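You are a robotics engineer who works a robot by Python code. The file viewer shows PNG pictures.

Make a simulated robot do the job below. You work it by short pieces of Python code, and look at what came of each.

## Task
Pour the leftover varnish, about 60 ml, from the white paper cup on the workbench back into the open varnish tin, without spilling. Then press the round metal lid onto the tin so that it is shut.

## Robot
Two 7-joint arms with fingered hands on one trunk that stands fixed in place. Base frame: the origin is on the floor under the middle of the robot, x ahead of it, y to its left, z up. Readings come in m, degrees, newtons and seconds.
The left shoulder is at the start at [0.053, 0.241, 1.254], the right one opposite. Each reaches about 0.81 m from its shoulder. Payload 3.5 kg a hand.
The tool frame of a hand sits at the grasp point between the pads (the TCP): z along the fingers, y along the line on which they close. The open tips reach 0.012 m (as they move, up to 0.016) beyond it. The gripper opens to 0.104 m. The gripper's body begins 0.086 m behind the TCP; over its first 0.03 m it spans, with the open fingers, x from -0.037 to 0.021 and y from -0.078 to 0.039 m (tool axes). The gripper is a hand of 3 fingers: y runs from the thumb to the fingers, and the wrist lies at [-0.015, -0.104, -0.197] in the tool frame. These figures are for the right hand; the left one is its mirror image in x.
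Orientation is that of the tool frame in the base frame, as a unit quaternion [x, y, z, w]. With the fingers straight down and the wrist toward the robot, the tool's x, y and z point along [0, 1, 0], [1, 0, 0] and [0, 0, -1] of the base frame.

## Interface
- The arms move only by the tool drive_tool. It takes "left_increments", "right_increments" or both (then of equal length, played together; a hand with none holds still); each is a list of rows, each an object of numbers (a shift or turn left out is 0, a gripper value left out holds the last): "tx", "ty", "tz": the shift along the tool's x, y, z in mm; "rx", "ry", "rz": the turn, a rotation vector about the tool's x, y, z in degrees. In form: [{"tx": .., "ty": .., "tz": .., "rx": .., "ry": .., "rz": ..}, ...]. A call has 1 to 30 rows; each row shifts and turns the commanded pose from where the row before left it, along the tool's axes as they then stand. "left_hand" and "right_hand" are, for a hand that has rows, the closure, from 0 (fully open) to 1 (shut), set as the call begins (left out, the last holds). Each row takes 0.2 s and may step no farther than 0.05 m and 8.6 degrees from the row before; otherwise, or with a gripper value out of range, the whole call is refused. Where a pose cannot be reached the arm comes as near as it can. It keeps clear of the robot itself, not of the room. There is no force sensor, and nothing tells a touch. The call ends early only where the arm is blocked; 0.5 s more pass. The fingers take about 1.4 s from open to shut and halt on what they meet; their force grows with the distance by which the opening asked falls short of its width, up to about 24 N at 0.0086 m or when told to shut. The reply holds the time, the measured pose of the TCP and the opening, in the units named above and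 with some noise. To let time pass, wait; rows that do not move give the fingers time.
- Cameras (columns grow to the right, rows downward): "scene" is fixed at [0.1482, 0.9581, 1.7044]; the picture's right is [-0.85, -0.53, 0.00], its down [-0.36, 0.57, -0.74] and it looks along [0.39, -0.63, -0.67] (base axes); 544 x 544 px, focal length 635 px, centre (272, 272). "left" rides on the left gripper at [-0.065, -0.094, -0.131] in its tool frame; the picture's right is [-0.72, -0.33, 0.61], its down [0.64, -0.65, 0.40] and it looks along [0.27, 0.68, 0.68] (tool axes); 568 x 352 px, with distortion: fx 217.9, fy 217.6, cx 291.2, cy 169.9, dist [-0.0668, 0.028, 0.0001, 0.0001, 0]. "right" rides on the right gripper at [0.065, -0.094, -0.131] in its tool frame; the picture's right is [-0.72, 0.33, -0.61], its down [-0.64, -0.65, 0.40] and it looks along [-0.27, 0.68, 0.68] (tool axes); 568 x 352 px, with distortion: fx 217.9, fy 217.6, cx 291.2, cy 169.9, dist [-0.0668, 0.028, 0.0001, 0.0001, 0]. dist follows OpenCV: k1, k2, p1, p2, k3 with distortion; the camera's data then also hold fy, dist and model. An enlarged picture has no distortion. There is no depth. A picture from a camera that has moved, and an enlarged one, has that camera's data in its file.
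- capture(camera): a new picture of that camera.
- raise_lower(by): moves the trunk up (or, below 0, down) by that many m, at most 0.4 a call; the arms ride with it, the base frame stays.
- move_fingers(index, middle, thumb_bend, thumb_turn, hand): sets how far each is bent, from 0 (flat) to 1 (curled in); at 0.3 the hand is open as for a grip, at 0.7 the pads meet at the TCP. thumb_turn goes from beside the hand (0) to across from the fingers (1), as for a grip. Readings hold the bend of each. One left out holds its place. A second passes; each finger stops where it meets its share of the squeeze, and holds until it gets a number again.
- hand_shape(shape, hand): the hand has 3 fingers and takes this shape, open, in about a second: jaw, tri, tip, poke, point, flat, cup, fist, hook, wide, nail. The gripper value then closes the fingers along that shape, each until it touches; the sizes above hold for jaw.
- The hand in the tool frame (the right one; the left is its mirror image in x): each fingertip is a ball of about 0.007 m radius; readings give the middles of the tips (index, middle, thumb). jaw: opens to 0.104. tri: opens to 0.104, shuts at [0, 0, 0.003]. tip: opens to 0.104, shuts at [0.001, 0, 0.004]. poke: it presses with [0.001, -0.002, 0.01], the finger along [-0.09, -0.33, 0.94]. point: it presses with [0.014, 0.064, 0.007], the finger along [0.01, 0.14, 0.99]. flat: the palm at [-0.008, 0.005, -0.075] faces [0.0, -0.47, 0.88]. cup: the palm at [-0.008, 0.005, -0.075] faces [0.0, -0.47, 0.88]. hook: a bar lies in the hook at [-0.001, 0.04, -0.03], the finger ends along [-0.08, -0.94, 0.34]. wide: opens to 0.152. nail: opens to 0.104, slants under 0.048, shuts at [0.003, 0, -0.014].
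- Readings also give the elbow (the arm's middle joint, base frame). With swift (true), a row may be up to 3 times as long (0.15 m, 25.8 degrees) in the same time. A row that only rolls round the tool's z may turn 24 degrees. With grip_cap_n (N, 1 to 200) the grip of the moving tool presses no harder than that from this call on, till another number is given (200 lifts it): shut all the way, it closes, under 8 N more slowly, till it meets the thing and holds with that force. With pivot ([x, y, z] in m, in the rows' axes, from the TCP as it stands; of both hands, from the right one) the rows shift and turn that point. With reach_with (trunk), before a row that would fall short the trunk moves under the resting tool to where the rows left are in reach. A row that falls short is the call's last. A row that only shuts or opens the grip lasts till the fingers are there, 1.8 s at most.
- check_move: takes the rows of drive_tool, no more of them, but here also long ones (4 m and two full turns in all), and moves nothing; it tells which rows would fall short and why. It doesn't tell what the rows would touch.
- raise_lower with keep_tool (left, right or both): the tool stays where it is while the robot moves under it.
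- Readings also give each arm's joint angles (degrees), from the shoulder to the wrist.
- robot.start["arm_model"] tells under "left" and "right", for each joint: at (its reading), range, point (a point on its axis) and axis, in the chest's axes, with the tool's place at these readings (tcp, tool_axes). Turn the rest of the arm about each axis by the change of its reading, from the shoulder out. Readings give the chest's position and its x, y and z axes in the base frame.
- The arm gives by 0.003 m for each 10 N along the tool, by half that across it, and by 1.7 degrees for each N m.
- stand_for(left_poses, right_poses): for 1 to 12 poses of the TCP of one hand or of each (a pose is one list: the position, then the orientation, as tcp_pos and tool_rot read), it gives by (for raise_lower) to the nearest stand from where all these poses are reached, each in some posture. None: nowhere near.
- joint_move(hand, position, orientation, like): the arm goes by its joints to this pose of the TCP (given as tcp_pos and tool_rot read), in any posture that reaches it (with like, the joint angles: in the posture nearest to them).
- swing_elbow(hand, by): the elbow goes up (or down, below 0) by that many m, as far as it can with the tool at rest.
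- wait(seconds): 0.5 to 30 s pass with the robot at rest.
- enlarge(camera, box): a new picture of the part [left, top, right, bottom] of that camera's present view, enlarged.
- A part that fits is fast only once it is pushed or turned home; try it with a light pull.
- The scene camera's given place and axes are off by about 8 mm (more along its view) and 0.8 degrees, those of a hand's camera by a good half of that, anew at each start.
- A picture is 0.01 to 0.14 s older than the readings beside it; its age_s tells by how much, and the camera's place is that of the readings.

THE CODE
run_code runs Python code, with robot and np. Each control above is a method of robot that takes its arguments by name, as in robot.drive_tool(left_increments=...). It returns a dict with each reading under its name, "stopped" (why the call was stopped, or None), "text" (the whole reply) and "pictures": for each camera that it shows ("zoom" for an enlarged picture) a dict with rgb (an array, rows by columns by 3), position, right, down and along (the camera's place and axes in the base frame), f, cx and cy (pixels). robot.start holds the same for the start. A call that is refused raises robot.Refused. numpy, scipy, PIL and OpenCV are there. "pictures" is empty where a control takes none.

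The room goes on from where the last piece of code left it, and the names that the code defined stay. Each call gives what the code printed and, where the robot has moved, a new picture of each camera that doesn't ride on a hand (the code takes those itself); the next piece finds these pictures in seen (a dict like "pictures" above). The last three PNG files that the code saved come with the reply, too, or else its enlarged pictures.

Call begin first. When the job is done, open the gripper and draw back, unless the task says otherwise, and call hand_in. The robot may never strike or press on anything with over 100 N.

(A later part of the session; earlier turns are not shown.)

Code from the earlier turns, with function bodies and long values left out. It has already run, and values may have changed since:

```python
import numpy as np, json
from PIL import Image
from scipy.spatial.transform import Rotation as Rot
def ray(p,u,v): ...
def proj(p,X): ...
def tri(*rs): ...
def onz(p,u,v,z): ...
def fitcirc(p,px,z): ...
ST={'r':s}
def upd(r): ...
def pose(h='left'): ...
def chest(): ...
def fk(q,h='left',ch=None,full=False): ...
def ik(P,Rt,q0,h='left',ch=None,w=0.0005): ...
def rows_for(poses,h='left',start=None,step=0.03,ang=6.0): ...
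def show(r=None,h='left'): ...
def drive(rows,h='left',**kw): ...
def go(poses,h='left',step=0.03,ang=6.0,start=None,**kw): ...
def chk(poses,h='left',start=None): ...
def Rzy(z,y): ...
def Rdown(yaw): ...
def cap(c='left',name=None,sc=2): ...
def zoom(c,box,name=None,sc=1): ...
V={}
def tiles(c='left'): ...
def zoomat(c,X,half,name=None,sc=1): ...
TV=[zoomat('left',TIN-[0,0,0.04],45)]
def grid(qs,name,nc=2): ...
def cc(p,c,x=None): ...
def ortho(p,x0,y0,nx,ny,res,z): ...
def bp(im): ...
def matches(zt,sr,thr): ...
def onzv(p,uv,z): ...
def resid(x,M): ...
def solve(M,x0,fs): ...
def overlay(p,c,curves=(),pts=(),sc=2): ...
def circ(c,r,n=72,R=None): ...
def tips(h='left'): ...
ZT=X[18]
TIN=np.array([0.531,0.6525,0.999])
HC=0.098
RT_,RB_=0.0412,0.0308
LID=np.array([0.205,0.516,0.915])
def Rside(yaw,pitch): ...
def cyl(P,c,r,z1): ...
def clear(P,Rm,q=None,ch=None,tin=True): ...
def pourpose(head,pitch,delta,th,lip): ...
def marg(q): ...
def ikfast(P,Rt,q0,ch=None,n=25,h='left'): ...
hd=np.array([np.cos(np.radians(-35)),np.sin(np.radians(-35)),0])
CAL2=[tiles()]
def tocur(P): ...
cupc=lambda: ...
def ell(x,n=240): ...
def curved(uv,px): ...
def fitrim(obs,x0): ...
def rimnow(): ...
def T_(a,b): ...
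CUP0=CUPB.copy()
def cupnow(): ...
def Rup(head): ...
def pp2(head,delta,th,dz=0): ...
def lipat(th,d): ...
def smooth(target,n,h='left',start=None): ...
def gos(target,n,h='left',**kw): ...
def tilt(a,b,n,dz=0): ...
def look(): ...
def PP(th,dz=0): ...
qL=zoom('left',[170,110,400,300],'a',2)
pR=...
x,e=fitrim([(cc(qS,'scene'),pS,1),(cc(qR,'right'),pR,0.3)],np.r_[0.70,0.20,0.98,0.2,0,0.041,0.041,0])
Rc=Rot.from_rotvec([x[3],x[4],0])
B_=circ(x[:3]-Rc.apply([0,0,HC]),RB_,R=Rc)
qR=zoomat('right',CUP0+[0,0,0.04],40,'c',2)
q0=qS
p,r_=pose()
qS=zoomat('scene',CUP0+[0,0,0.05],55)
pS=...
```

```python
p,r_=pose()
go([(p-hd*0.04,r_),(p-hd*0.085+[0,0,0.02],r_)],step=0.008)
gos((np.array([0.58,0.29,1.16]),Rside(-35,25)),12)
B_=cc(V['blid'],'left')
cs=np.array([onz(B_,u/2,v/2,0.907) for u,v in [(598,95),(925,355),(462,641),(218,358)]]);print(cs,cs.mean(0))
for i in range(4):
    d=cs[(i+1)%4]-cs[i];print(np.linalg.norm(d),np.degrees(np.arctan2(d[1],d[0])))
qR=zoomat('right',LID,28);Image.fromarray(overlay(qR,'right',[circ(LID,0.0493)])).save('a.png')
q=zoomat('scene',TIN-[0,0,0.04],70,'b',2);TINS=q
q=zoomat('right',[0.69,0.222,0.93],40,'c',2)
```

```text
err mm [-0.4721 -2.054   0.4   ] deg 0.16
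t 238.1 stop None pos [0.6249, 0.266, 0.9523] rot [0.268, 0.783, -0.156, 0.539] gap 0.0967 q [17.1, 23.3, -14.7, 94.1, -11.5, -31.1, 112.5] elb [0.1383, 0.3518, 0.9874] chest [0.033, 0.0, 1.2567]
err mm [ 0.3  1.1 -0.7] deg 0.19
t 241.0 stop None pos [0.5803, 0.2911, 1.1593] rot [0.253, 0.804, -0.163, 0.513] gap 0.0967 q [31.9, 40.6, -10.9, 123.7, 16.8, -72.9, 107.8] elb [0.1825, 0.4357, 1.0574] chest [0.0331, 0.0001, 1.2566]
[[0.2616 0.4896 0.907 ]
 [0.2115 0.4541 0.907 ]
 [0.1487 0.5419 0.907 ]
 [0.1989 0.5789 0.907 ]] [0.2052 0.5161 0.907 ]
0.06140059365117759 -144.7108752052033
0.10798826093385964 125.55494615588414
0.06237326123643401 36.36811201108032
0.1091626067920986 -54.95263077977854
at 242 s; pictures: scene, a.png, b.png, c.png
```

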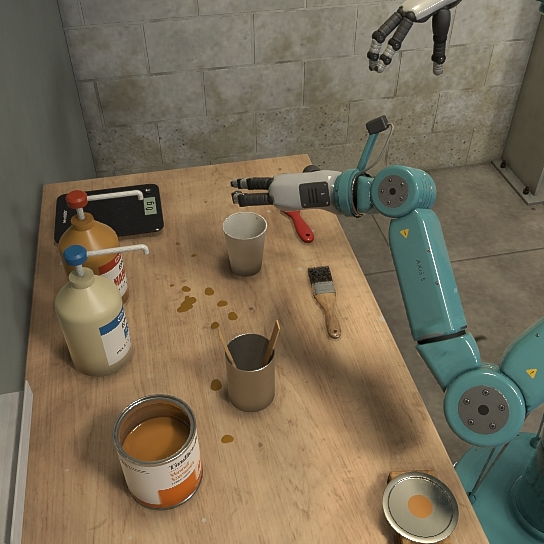

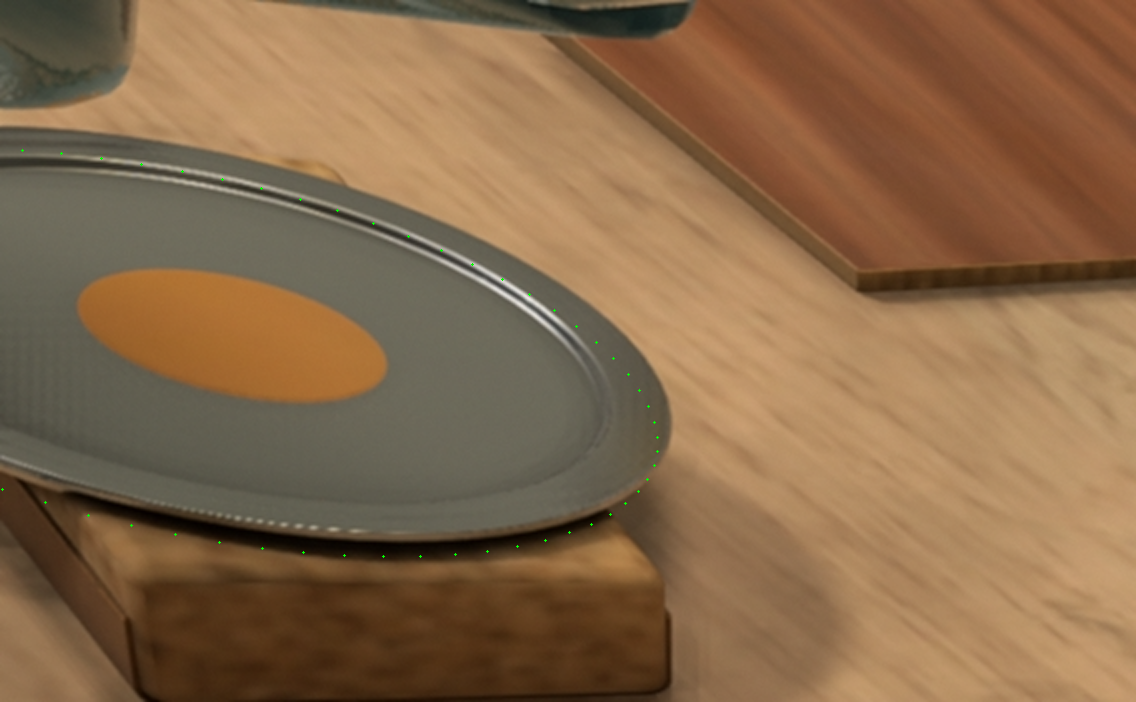

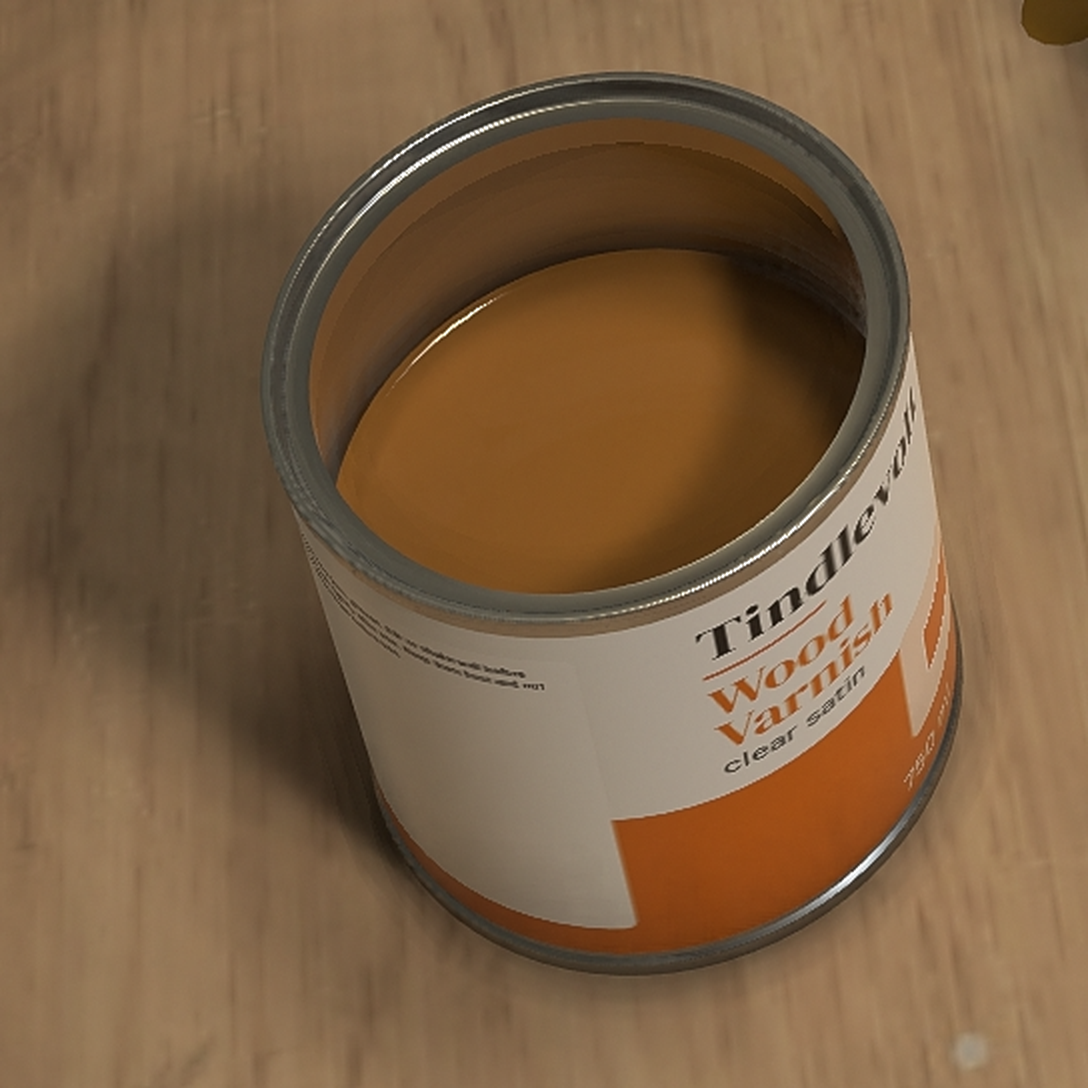

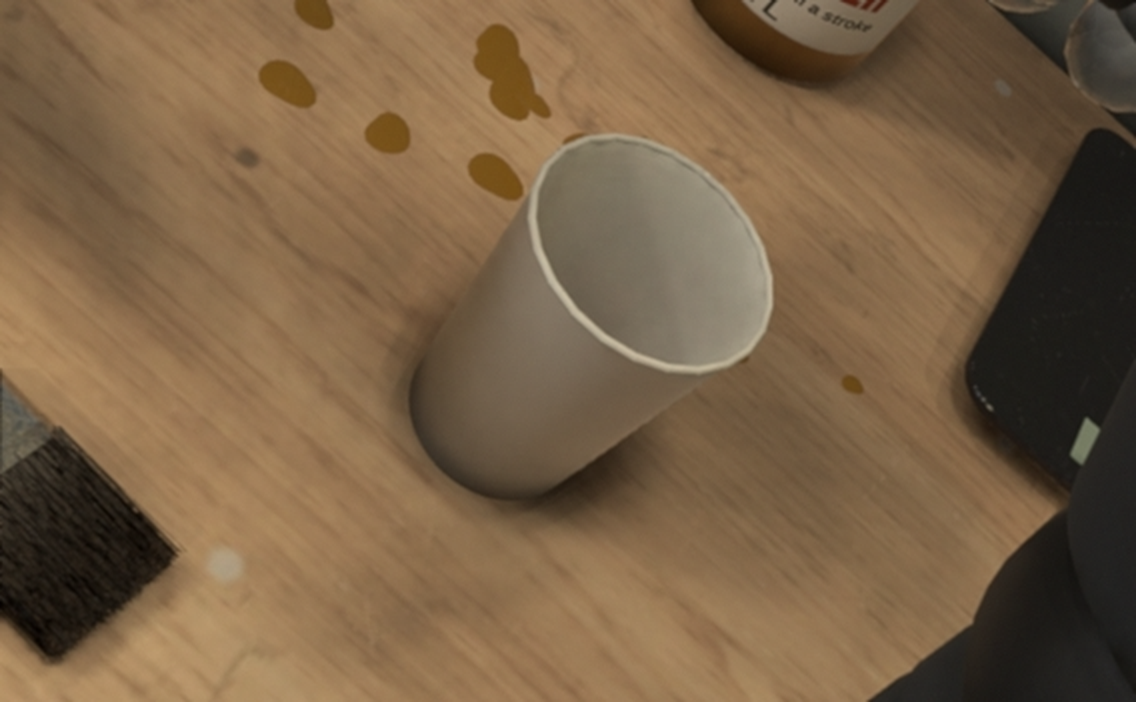

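```python
print(robot.stand_for(left_poses=[list(LID)+list(Rdown(36).as_quat()),list(TIN)+list(Rdown(36).as_quat()),[0.205,0.516,1.05]+list(Rdown(36).as_quat())])['text'][:400])
for dz in (0,0.05,0.1,0.15,0.2):
    ch=(chest()[0]+[0,0,dz],chest()[1]);print('dz',dz)
    for nm,P,yw in (('lid',LID,36),('lidup',LID+[0,0,0.06],36),('mid',np.array([0.33,0.60,1.08]),36),('tin',TIN,36),('tinup',TIN+[0,0,0.08],36)):
        q,e=ikfast(P,Rdown(yw).as_matrix(),[10,70,20,90,70,-80,20],ch,n=60)
        print('  ',nm,q.round(0),round(e,4),round(marg(q)),fk(q,'left',ch,True)[2][3])
```

```text
by: -0.2
dz 0
   lid [-30.  11.  58. 135.  36. -79.   6.] 0.0 9 [-0.1045  0.322   1.0091]
   lidup [-34.  20.  64. 141.  44. -87.  15.] 0.0 3 [-0.1118  0.3688  1.0352]
   mid [-27.  60.  61. 115.  55. -89.  29.] 0.0 26 [-0.0038  0.5146  1.1386]
   tin [ 52.  63. -29.  60.  50. -63.  23.] 0.0 52 [0.1771 0.5042 1.1716]
   tinup [ 66.  67. -38.  61.  54. -72.  22.] 0.0 43 [0.182  0.511  1.2095]
dz 0.05
   lid [-29.   6.  53. 129.  32. -71.   1.] 0.0 15 [-0.102   0.2969  1.0506]
   lidup [-31.  12.  59. 137.  37. -81.   7.] 0.0 7 [-0.1056  0.3289  1.0622]
   mid [-25.  54.  54. 115.  50. -84.  27.] 0.0 29 [-0.0124  0.4989  1.1606]
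   tin [ 46.  59. -25.  56.  47. -58.  22.] 0.0 54 [0.18   0.4939 1.1976]
   tinup [ 56.  65. -32.  61.  52. -66.  23.] 0.0 49 [0.1776 0.5081 1.2359]
dz 0.1
   lid [-30.   5.  49. 121.  29. -61.  -1.] 0.0 23 [-0.1025  0.2872  1.0989]
   lidup [-30.   7.  54. 130.  33. -73.   1.] 0.0 14 [-0.1021  0.3006  1.1015]
   mid [-23.  48.  48. 113.  44. -79.  24.] 0.0 31 [-0.0168  0.4796  1.1822]
   tin [ 43.  54. -22.  49.  44. -52.  18.] 0.0 47 [0.1888 0.4786 1.2255]
   tinup [ 49.  62. -27.  58.  49. -61.  23.] 0.0 54 [0.1776 0.5007 1.262 ]
dz 0.15
   lid [-30.   6.  44. 112.  28. -51.  -1.] 0.0 29 [-0.1016  0.2894  1.1488]
   lidup [-30.   5.  50. 123.  30. -63.  -1.] 0.0 21 [-0.1024  0.288   1.149 ]
   mid [-20.  42.  43. 109.  38. -74.  20.] 0.0 35 [-0.0168  0.457   1.2045]
   tin [ 45.  48. -19.  37.  42. -44.  12.] 0.0 35 [0.2074 0.4578 1.2605]
   tinup [ 45.  57. -23.  53.  46. -55.  20.] 0.0 51 [0.1827 0.4884 1.2883]
dz 0.2
   lid [-29.   8.  38. 101.  27. -40.   0.] 0.0 31 [-0.0966  0.3008  1.1982]
   lidup [-30.   5.  45. 113.  28. -53.  -1.] 0.0 28 [-0.1021  0.2881  1.1988]
   mid [-17.  36.  39. 104.  33. -68.  16.] 0.0 40 [-0.0138  0.4345  1.2318]
   tin [ 53.  42. -29.  15.  54. -31.   0.] 0.0055 13 [0.2435 0.4307 1.3155]
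   tinup [ 43.  52. -21.  45.  43. -49.  16.] 0.0 43 [0.1946 0.4711 1.3182]
at 244 s; pictures: scene
```

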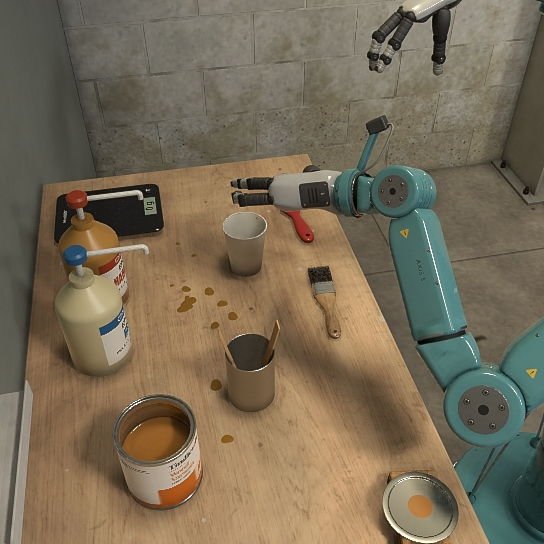

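```python
def sf(ps): return robot.stand_for(left_poses=[list(map(float,p))+list(r.as_quat()) for p,r in ps])['text'][:60].replace('\n',' ')
for yw in (5,20,36,50,65):
    print(yw,[sf([(LID+[0,0,h],Rdown(yw))]) for h in (0,0.03,0.08,0.14)],'both',sf([(LID+[0,0,h],Rdown(yw)) for h in (0,0.04)]),'tin',sf([(TIN,Rdown(yw))]))
```

```text
5 ['by: 0.0', 'by: 0.0', 'by: 0.0', 'by: 0.0'] both by: 0.0 tin by: -0.2
20 ['by: 0.0', 'by: 0.0', 'by: 0.0', 'by: 0.0'] both by: 0.0 tin by: -0.2
36 ['by: 0.0', 'by: 0.0', 'by: 0.0', 'by: 0.0'] both by: 0.0 tin by: -0.2
50 ['by: 0.0', 'by: 0.0', 'by: 0.1', 'by: 0.1'] both by: 0.0 tin by: -0.2
65 ['by: 0.0', 'by: 0.0', 'by: 0.1', 'by: 0.1'] both by: 0.1 tin by: -0.2
at 247 s; pictures: scene
```

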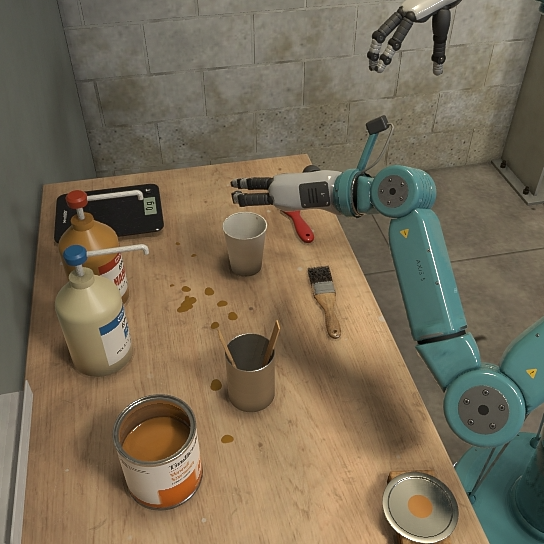

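```python
r=upd(robot.raise_lower(by=0.08));show();print(r['chest axes'],r['right_tcp_pos'])
WM=(np.array([0.38,0.56,1.16]),Rdown(30))
chk([(np.array([0.50,0.42,1.22]),Rside(-15,60)),WM,(LID+[0.03,0.02,0.10],Rdown(30)),(LID+[0,0,0.04],Rdown(30)),(LID,Rdown(30))])
chk([(np.array([0.50,0.42,1.22]),Rside(-15,60)),WM,(TIN+[0,0,0.08],Rdown(30)),(TIN-[0,0,0.02],Rdown(30))])
print(Rside(-15,60).as_matrix(),(Rside(-15,60).inv()*Rdown(30)).as_rotvec(degrees=True))
```

```text
t 250.1 stop None pos [0.5802, 0.291, 1.2392] rot [0.253, 0.805, -0.163, 0.512] gap 0.0967 q [29.8, 16.0, 4.2, 120.1, 10.5, -77.5, 81.5] elb [0.195, 0.3256, 1.0895] chest [0.0172, 0.0001, 1.3356]
[[0.9989, 0.0, -0.0476], [0.0, 1.0, -0.0002], [0.0476, 0.0002, 0.9989]] [0.4976, 0.0177, 1.3296]
every row is in reach
left fingertips at the last pose, as now bent (base frame): [[0.259, 0.54, 0.913], [0.251, 0.555, 0.912], [0.153, 0.486, 0.915]]
every row is in reach
left fingertips at the last pose, as now bent (base frame): [[0.585, 0.677, 0.978], [0.576, 0.692, 0.977], [0.479, 0.623, 0.98]]
[[-0.8365  0.2588  0.483 ]
 [ 0.2241  0.9659 -0.1294]
 [-0.5     0.     -0.866 ]] [11.7753 28.428  43.9459]
at 250 s; pictures: scene
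```

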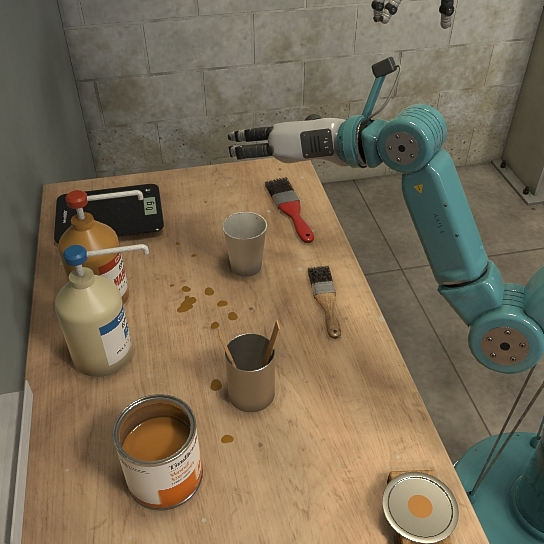

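```python
go([(np.array([0.50,0.42,1.22]),Rside(-15,60)),WM],step=0.025,ang=6)
r=upd(robot.hand_shape(shape='wide',hand='left'));print(r['left_finger_gap'],r['left_fingertips'],r['left_bend'])
upd(robot.wait(seconds=0.5))
CAL2.append(tiles());TV.append(zoomat('left',TIN-[0,0,0.03],55))
gos((LID+[0.04,0.03,0.11],Rdown(33)),12)
upd(robot.wait(seconds=0.5));show()
CAL2.append(tiles());LV=[zoomat('left',LID,85)]
Image.fromarray(overlay(LV[-1],'left',[circ(LID,0.0493)])).save('a.png')
Image.fromarray(overlay(TV[-1],'left',[circ(TIN,0.0535),circ(TIN-[0,0,0.002],0.046)])).save('b.png')
```

```text
err mm [ 0.1 -1.  -1. ] deg 0.36
t 255.8 stop None pos [0.3801, 0.559, 1.159] rot [0.5, 0.866, -0.001, 0.003] gap 0.0967 q [-7.3, 63.7, 37.3, 112.0, 51.9, -90.5, 29.9] elb [0.0373, 0.5169, 1.2161] chest [0.017, -0.001, 1.3371]
0.1509 [[-0.0061, 0.0815, -0.0138], [0.0111, 0.0811, -0.0135], [-0.001, -0.0826, -0.0142]] [0.15, 0.16, 0.0, 1.0]
err mm [-1.4  1.9  2.5] deg 0.43
t 260.1 stop None pos [0.2436, 0.5479, 1.0275] rot [0.478, 0.878, 0.003, -0.002] gap 0.1517 q [-32.7, 29.5, 54.3, 128.7, 40.8, -80.0, 15.4] elb [-0.0958, 0.4095, 1.1196] chest [0.0167, -0.0002, 1.335]
t 260.6 stop None pos [0.2435, 0.5479, 1.0273] rot [0.478, 0.878, 0.003, -0.002] gap 0.1517 q [-32.7, 29.5, 54.3, 128.7, 40.8, -80.0, 15.4] elb [-0.0958, 0.4095, 1.1196] chest [0.0168, -0.0002, 1.335]
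at 261 s; pictures: scene, a.png, b.png
```

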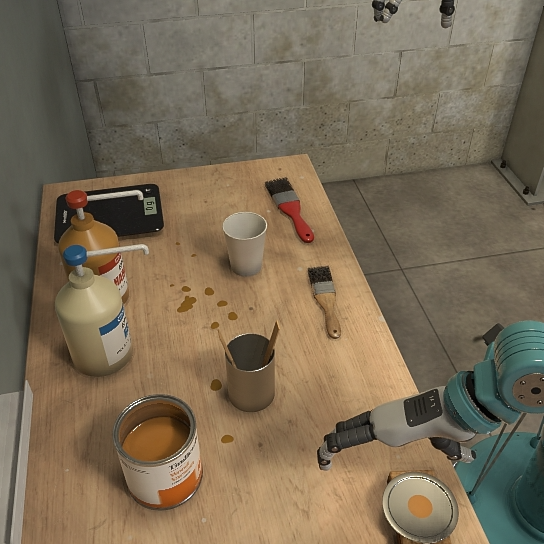

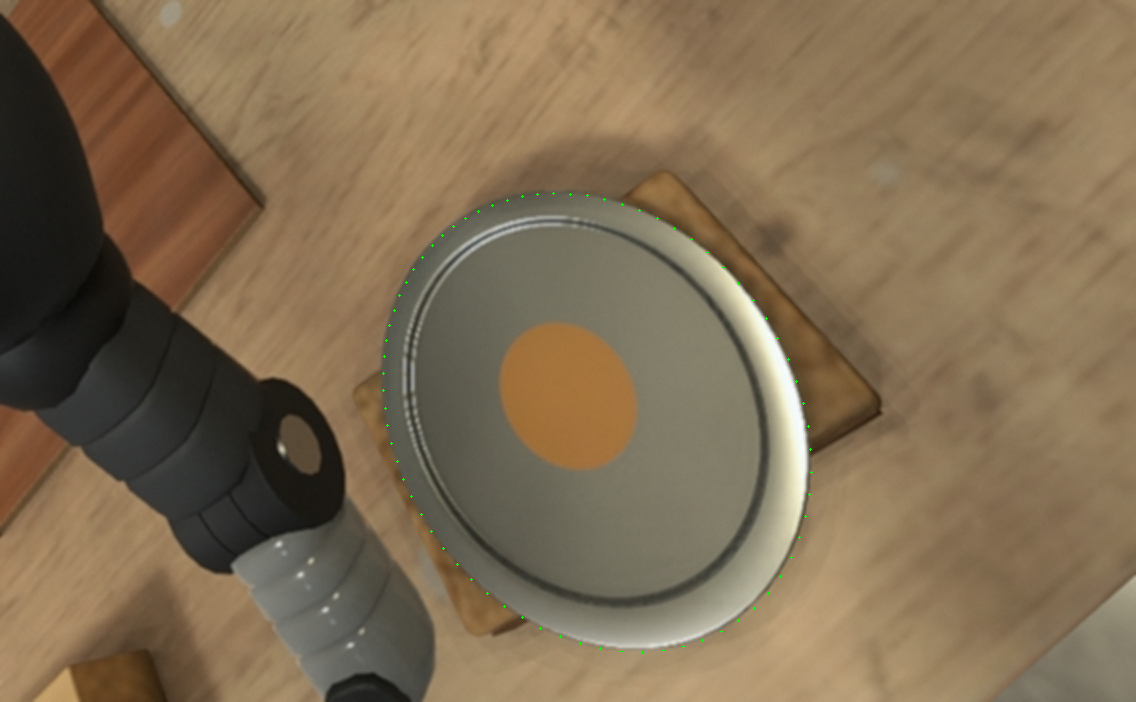

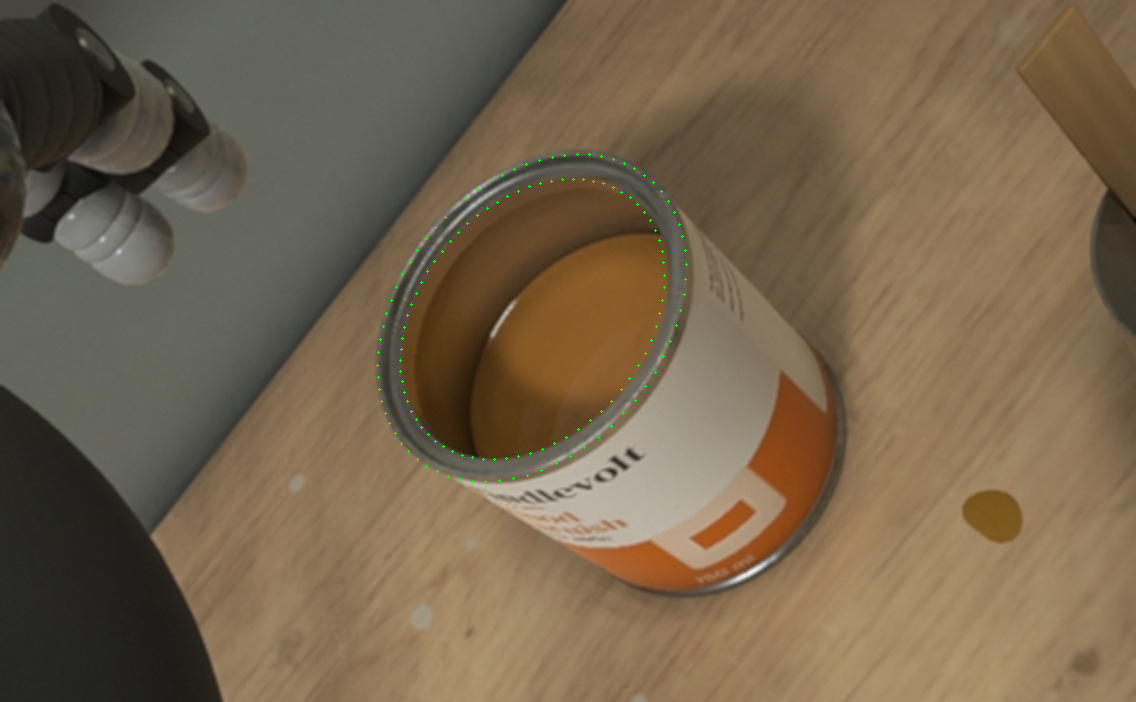

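```python
for v in (0.15,0.25,0.35):
    r=upd(robot.drive_tool(left_increments=[{'tx':0}],left_hand=v,grip_cap_n=8));upd(robot.wait(seconds=0.5));print(v,ST['r']['left_finger_gap'],ST['r']['left_fingertips'],ST['r']['left_bend'])
q=zoomat('scene',pose()[0]+[0,0,0.02],85);Image.fromarray(overlay(q,'scene',[],[(t,0.007) for t in tips()])).save('a.png')
q=zoomat('right',pose()[0]+[0,0,0.0],50);Image.fromarray(overlay(q,'right',[],[(t,0.007) for t in tips()])).save('b.png')
```

```text
0.15 0.1299 [[-0.0055, 0.0711, -0.0044], [0.0112, 0.0705, -0.0041], [0.001, -0.0721, -0.0054]] [0.24, 0.23, 0.0, 1.0]
0.25 0.1151 [[-0.0053, 0.0635, -0.0004], [0.0108, 0.0646, 0.001], [0.0005, -0.0646, -0.0015]] [0.28, 0.27, 0.18, 0.97]
0.35 0.0972 [[-0.0059, 0.0558, 0.0028], [0.0118, 0.0557, 0.0041], [0.0002, -0.0574, 0.0018]] [0.32, 0.32, 0.32, 0.97]
at 266 s; pictures: scene, a.png, b.png
```

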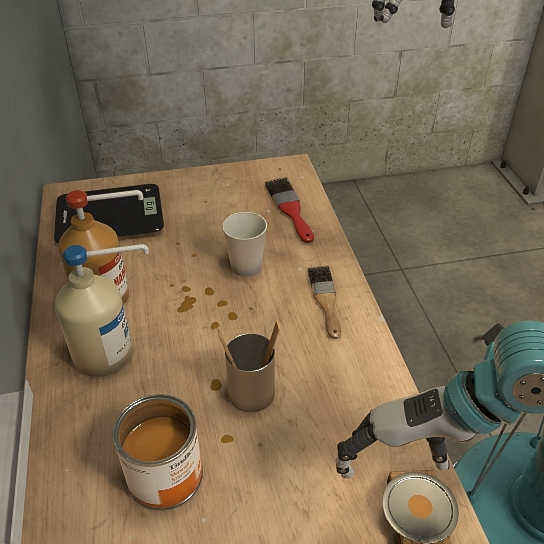

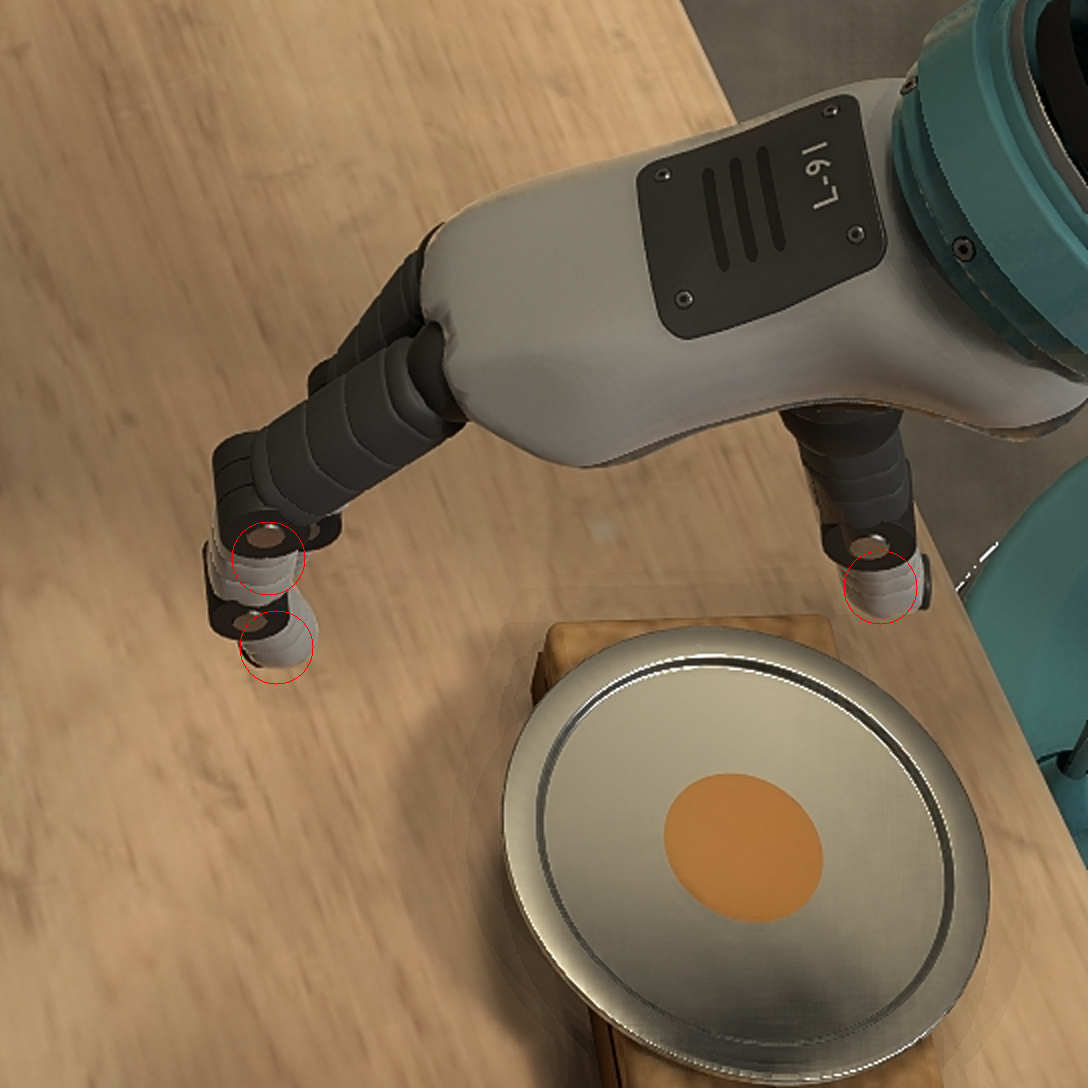

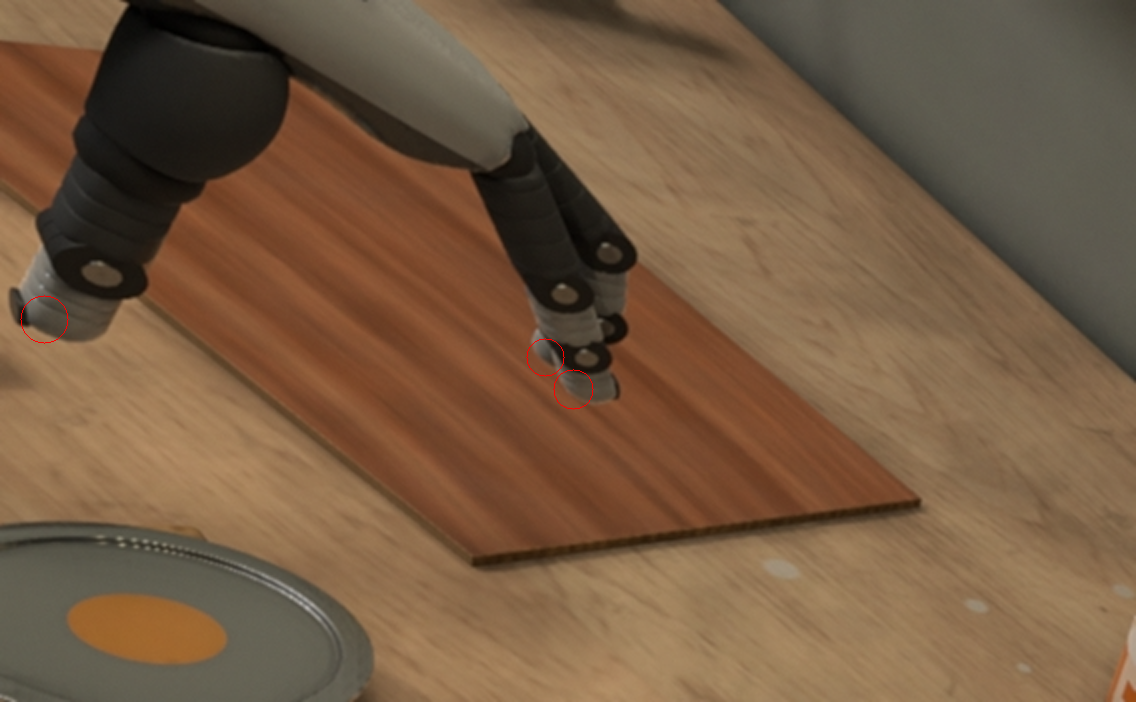

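```python
def fine(P,R,h='left',n=5,tol=0.0005,g=0.6):
    for i in range(n):
        p,r=pose(h);e=np.array(P)-p;w=(r.inv()*R).as_rotvec()
        if np.abs(e).max()<tol and np.degrees(np.linalg.norm(w))<0.35: break
        d=r.inv().apply(e)*1000*g;w=np.degrees(w)*g
        upd(robot.drive_tool(**{h+'_increments':[dict(tx=float(d[0]),ty=float(d[1]),tz=float(d[2]),rx=float(w[0]),ry=float(w[1]),rz=float(w[2]))]}))
    p,r=pose(h);print('fine',i,(p-np.array(P))*1000,round(float(np.degrees((r.inv()*R).magnitude())),2))
RL=Rdown(34)
PL=LID+[0,0,0.002]-RL.apply([0.001,0,0])
gos((PL+[0,0,0.035],RL),12,left_hand=0.2)
fine(PL+[0,0,0.035],RL)
LV.append(zoomat('left',LID,85))
gos((PL+[0,0,0.001],RL),10)
fine(PL,RL);show();print(ST['r']['left_fingertips'])
LV.append(zoomat('left',LID,100))
Image.fromarray(overlay(LV[-1],'left',[circ(LID,0.0493)],[(t,0.007) for t in tips()])).save('a.png')
q=zoomat('scene',LID,70);Image.fromarray(overlay(q,'scene',[circ(LID,0.0493)],[(t,0.007) for t in tips()])).save('b.png')
q=zoomat('right',LID+[0.02,0.01,0],40,'c',2)
```

```text
err mm [ 0.0408 -0.871  -0.3   ] deg 0.48
t 268.8 stop None pos [0.2056, 0.5143, 0.9517] rot [0.47, 0.882, -0.004, 0.001] gap 0.1225 q [-38.0, 15.6, 48.0, 128.7, 33.3, -67.4, 10.7] elb [-0.1362, 0.3419, 1.1048] chest [0.0168, -0.0002, 1.335]
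fine 1 [-0.3592  0.229   0.5   ] 0.33
err mm [ 2.1408 -0.671   0.3   ] deg 0.3
t 271.7 stop None pos [0.2077, 0.5145, 0.9183] rot [0.468, 0.883, 0.002, -0.001] gap 0.1225 q [-36.8, 13.4, 44.6, 123.8, 29.9, -61.7, 8.8] elb [-0.1294, 0.3299, 1.0987] chest [0.0167, -0.0002, 1.335]
fine 4 [-0.4592 -0.271   1.1   ] 0.45
t 274.2 stop None pos [0.2051, 0.5149, 0.9181] rot [0.472, 0.882, -0.002, 0.002] gap 0.1225 q [-37.2, 13.5, 44.8, 123.3, 31.3, -60.9, 8.1] elb [-0.1327, 0.329, 1.1025] chest [0.0168, -0.0002, 1.335]
[[-0.006, 0.068, -0.0031], [0.0113, 0.0678, -0.0017], [0.0003, -0.0683, -0.0033]]
at 274 s; pictures: scene, a.png, b.png, c.png
```

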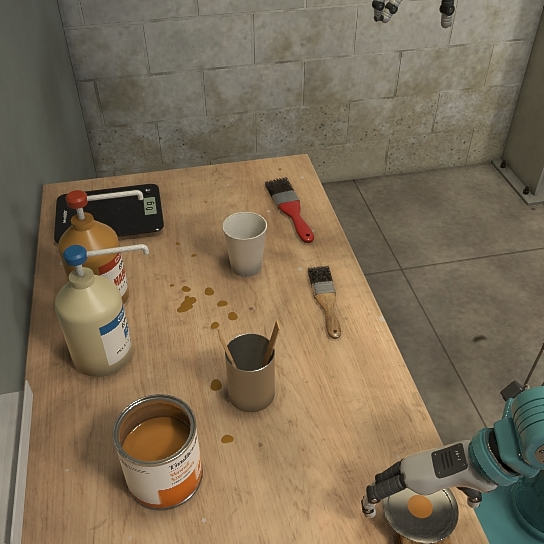

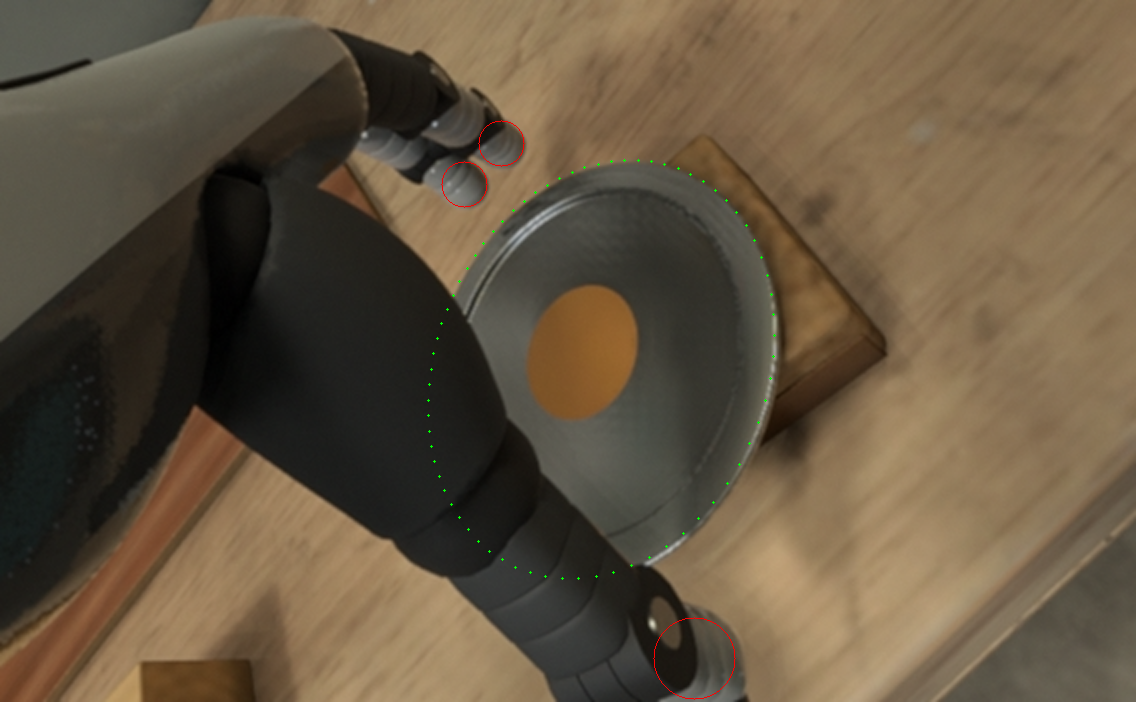

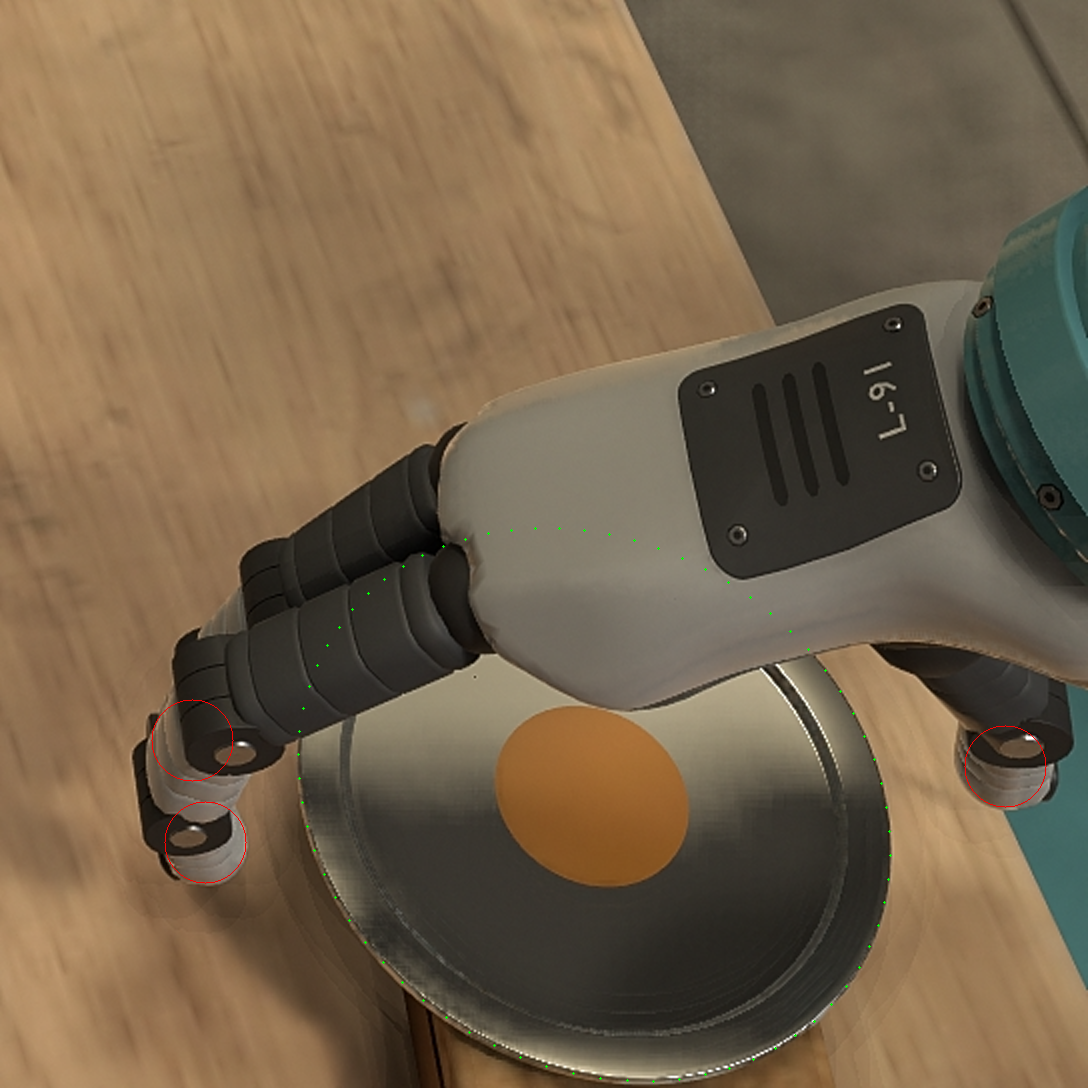

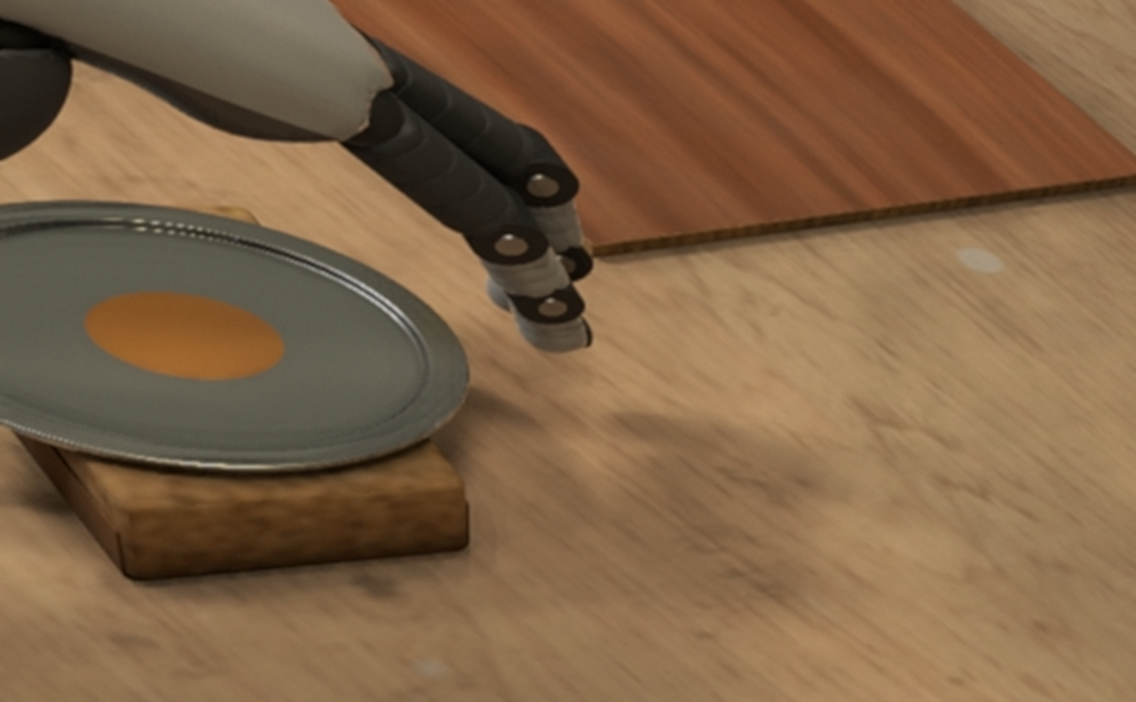

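```python
drive([{'tz':1.0}])
r=upd(robot.drive_tool(left_increments=[{'tx':0}],left_hand=0.3,grip_cap_n=7));show();print(r['left_fingertips'])
r=upd(robot.drive_tool(left_increments=[{'tx':0}],left_hand=1.0,grip_cap_n=7));show();print(r['left_fingertips'])
for i in range(2):
    r=upd(robot.wait(seconds=1.5));print(r['left_finger_gap'],r['left_fingertips'],r['left_bend'])
LV.append(zoomat('left',LID,100))
Image.fromarray(overlay(LV[-1],'left',[circ(LID,0.0493)],[(t,0.007) for t in tips()])).save('a.png')
q=zoomat('scene',LID,70);Image.fromarray(overlay(q,'scene',[circ(LID,0.0493)],[(t,0.007) for t in tips()])).save('b.png')
q=zoomat('right',LID+[0.02,0.01,0],40,'c',2)
```

```text
t 275.7 stop None pos [0.2051, 0.515, 0.9182] rot [0.472, 0.882, -0.002, 0.002] gap 0.1066 q [-37.3, 13.6, 44.8, 123.3, 31.3, -60.9, 8.1] elb [-0.1327, 0.329, 1.1025] chest [0.0168, -0.0002, 1.335]
[[-0.006, 0.0589, 0.0029], [0.0115, 0.0613, 0.0033], [-0.0001, -0.0607, 0.0009]]
t 276.4 stop None pos [0.2051, 0.5149, 0.9184] rot [0.472, 0.882, -0.002, 0.002] gap 0.0981 q [-37.2, 13.6, 44.8, 123.3, 31.3, -61.0, 8.1] elb [-0.1327, 0.329, 1.1025] chest [0.0167, -0.0002, 1.335]
[[-0.0056, 0.0547, 0.0039], [0.0112, 0.0532, 0.0035], [-0.0005, -0.0622, 0.0009]]
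0.0985 [[-0.0054, 0.0548, 0.0042], [0.0105, 0.0545, 0.0039], [0.0001, -0.0589, 0.0024]] [0.33, 0.34, 0.32, 0.97]
0.0984 [[-0.0054, 0.0548, 0.0042], [0.0105, 0.0545, 0.0039], [0.0008, -0.0591, 0.002]] [0.33, 0.34, 0.32, 0.98]
at 279 s; pictures: scene, a.png, b.png, c.png
```

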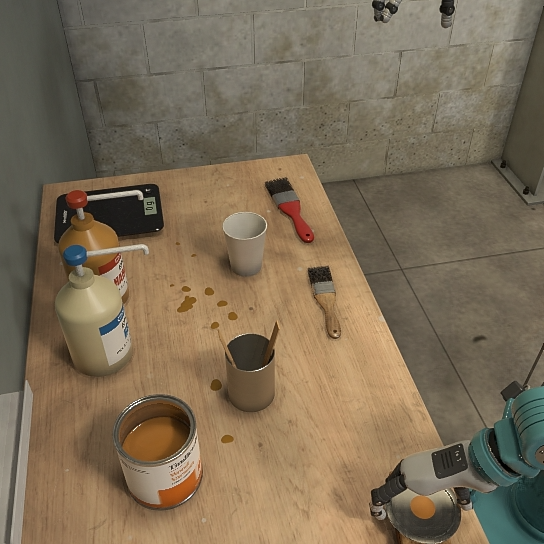

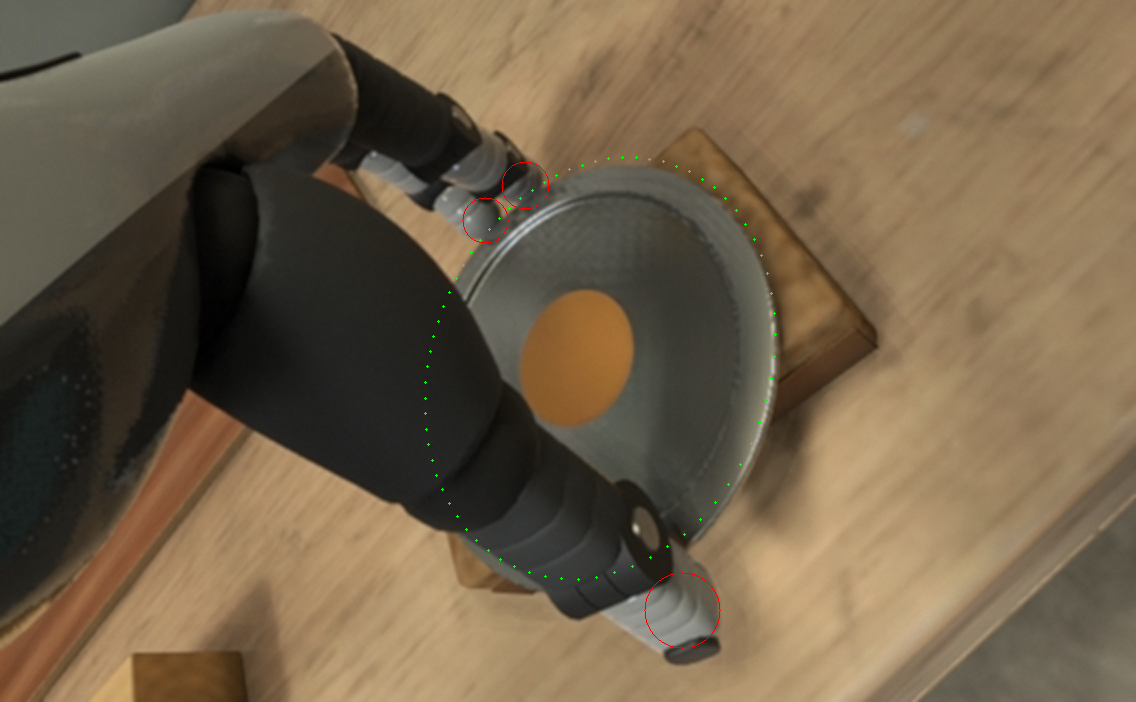

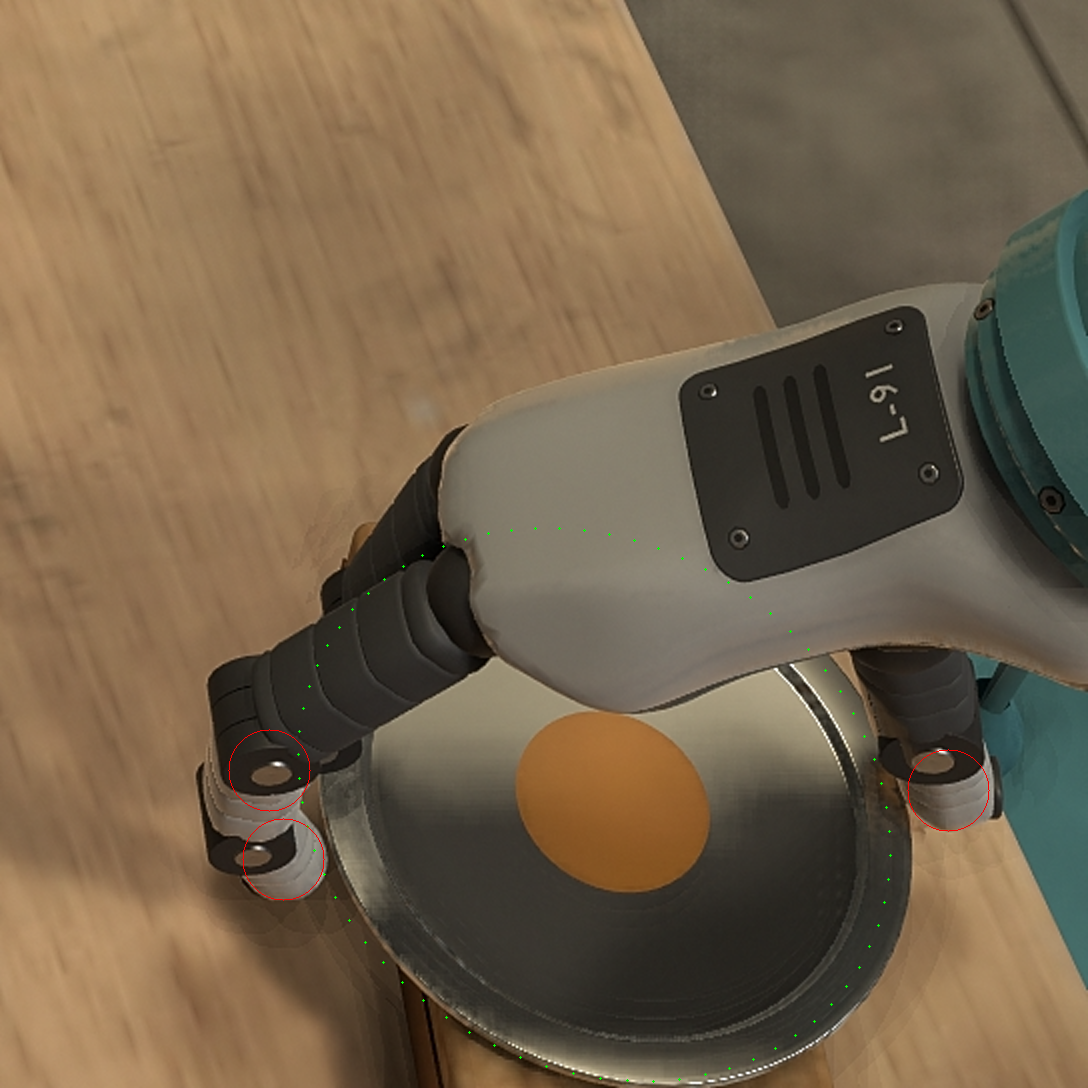

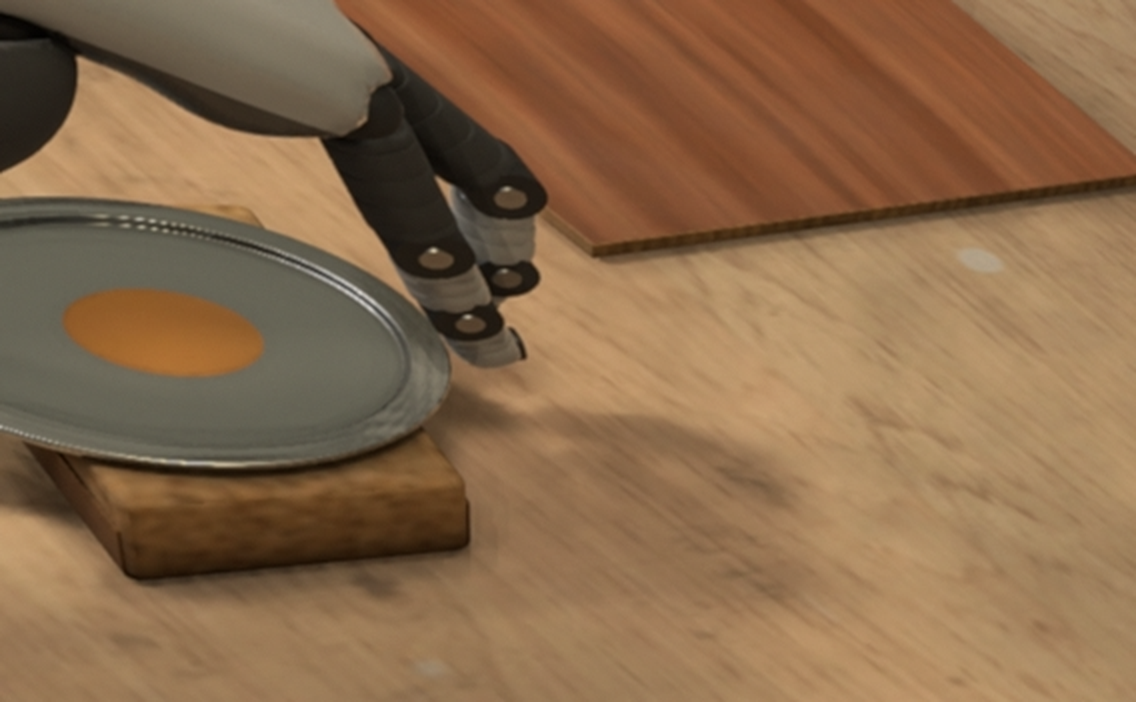

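```python
BL=[260,120,440,300]
K0=zoom('left',BL)
p,r_=pose()
go([(p+[0,0,0.015],r_)],step=0.003)
r=upd(robot.wait(seconds=1.5));print(r['left_finger_gap'],r['left_fingertips'],r['left_bend'])
K1=zoom('left',BL);grid([K0,K1],'a')
q=zoomat('scene',LID,70,'b',2)
q=zoomat('right',LID+[0.02,0.01,0],40,'c',2)
```

```text
err mm [ 0.3  0.8 -1.5] deg 0.11
t 280.9 stop None pos [0.2045, 0.5163, 0.9313] rot [0.472, 0.882, -0.002, 0.002] gap 0.0848 q [-37.9, 14.3, 46.2, 125.6, 32.4, -63.2, 9.1] elb [-0.1357, 0.3354, 1.1041] chest [0.0167, -0.0003, 1.335]
0.0412 [[-0.0066, 0.0281, 0.0041], [0.0117, 0.0209, 0.0041], [-0.0001, -0.032, 0.0029]] [0.54, 0.59, 0.52, 1.0]
at 283 s; pictures: scene, a.png, b.png, c.png
```

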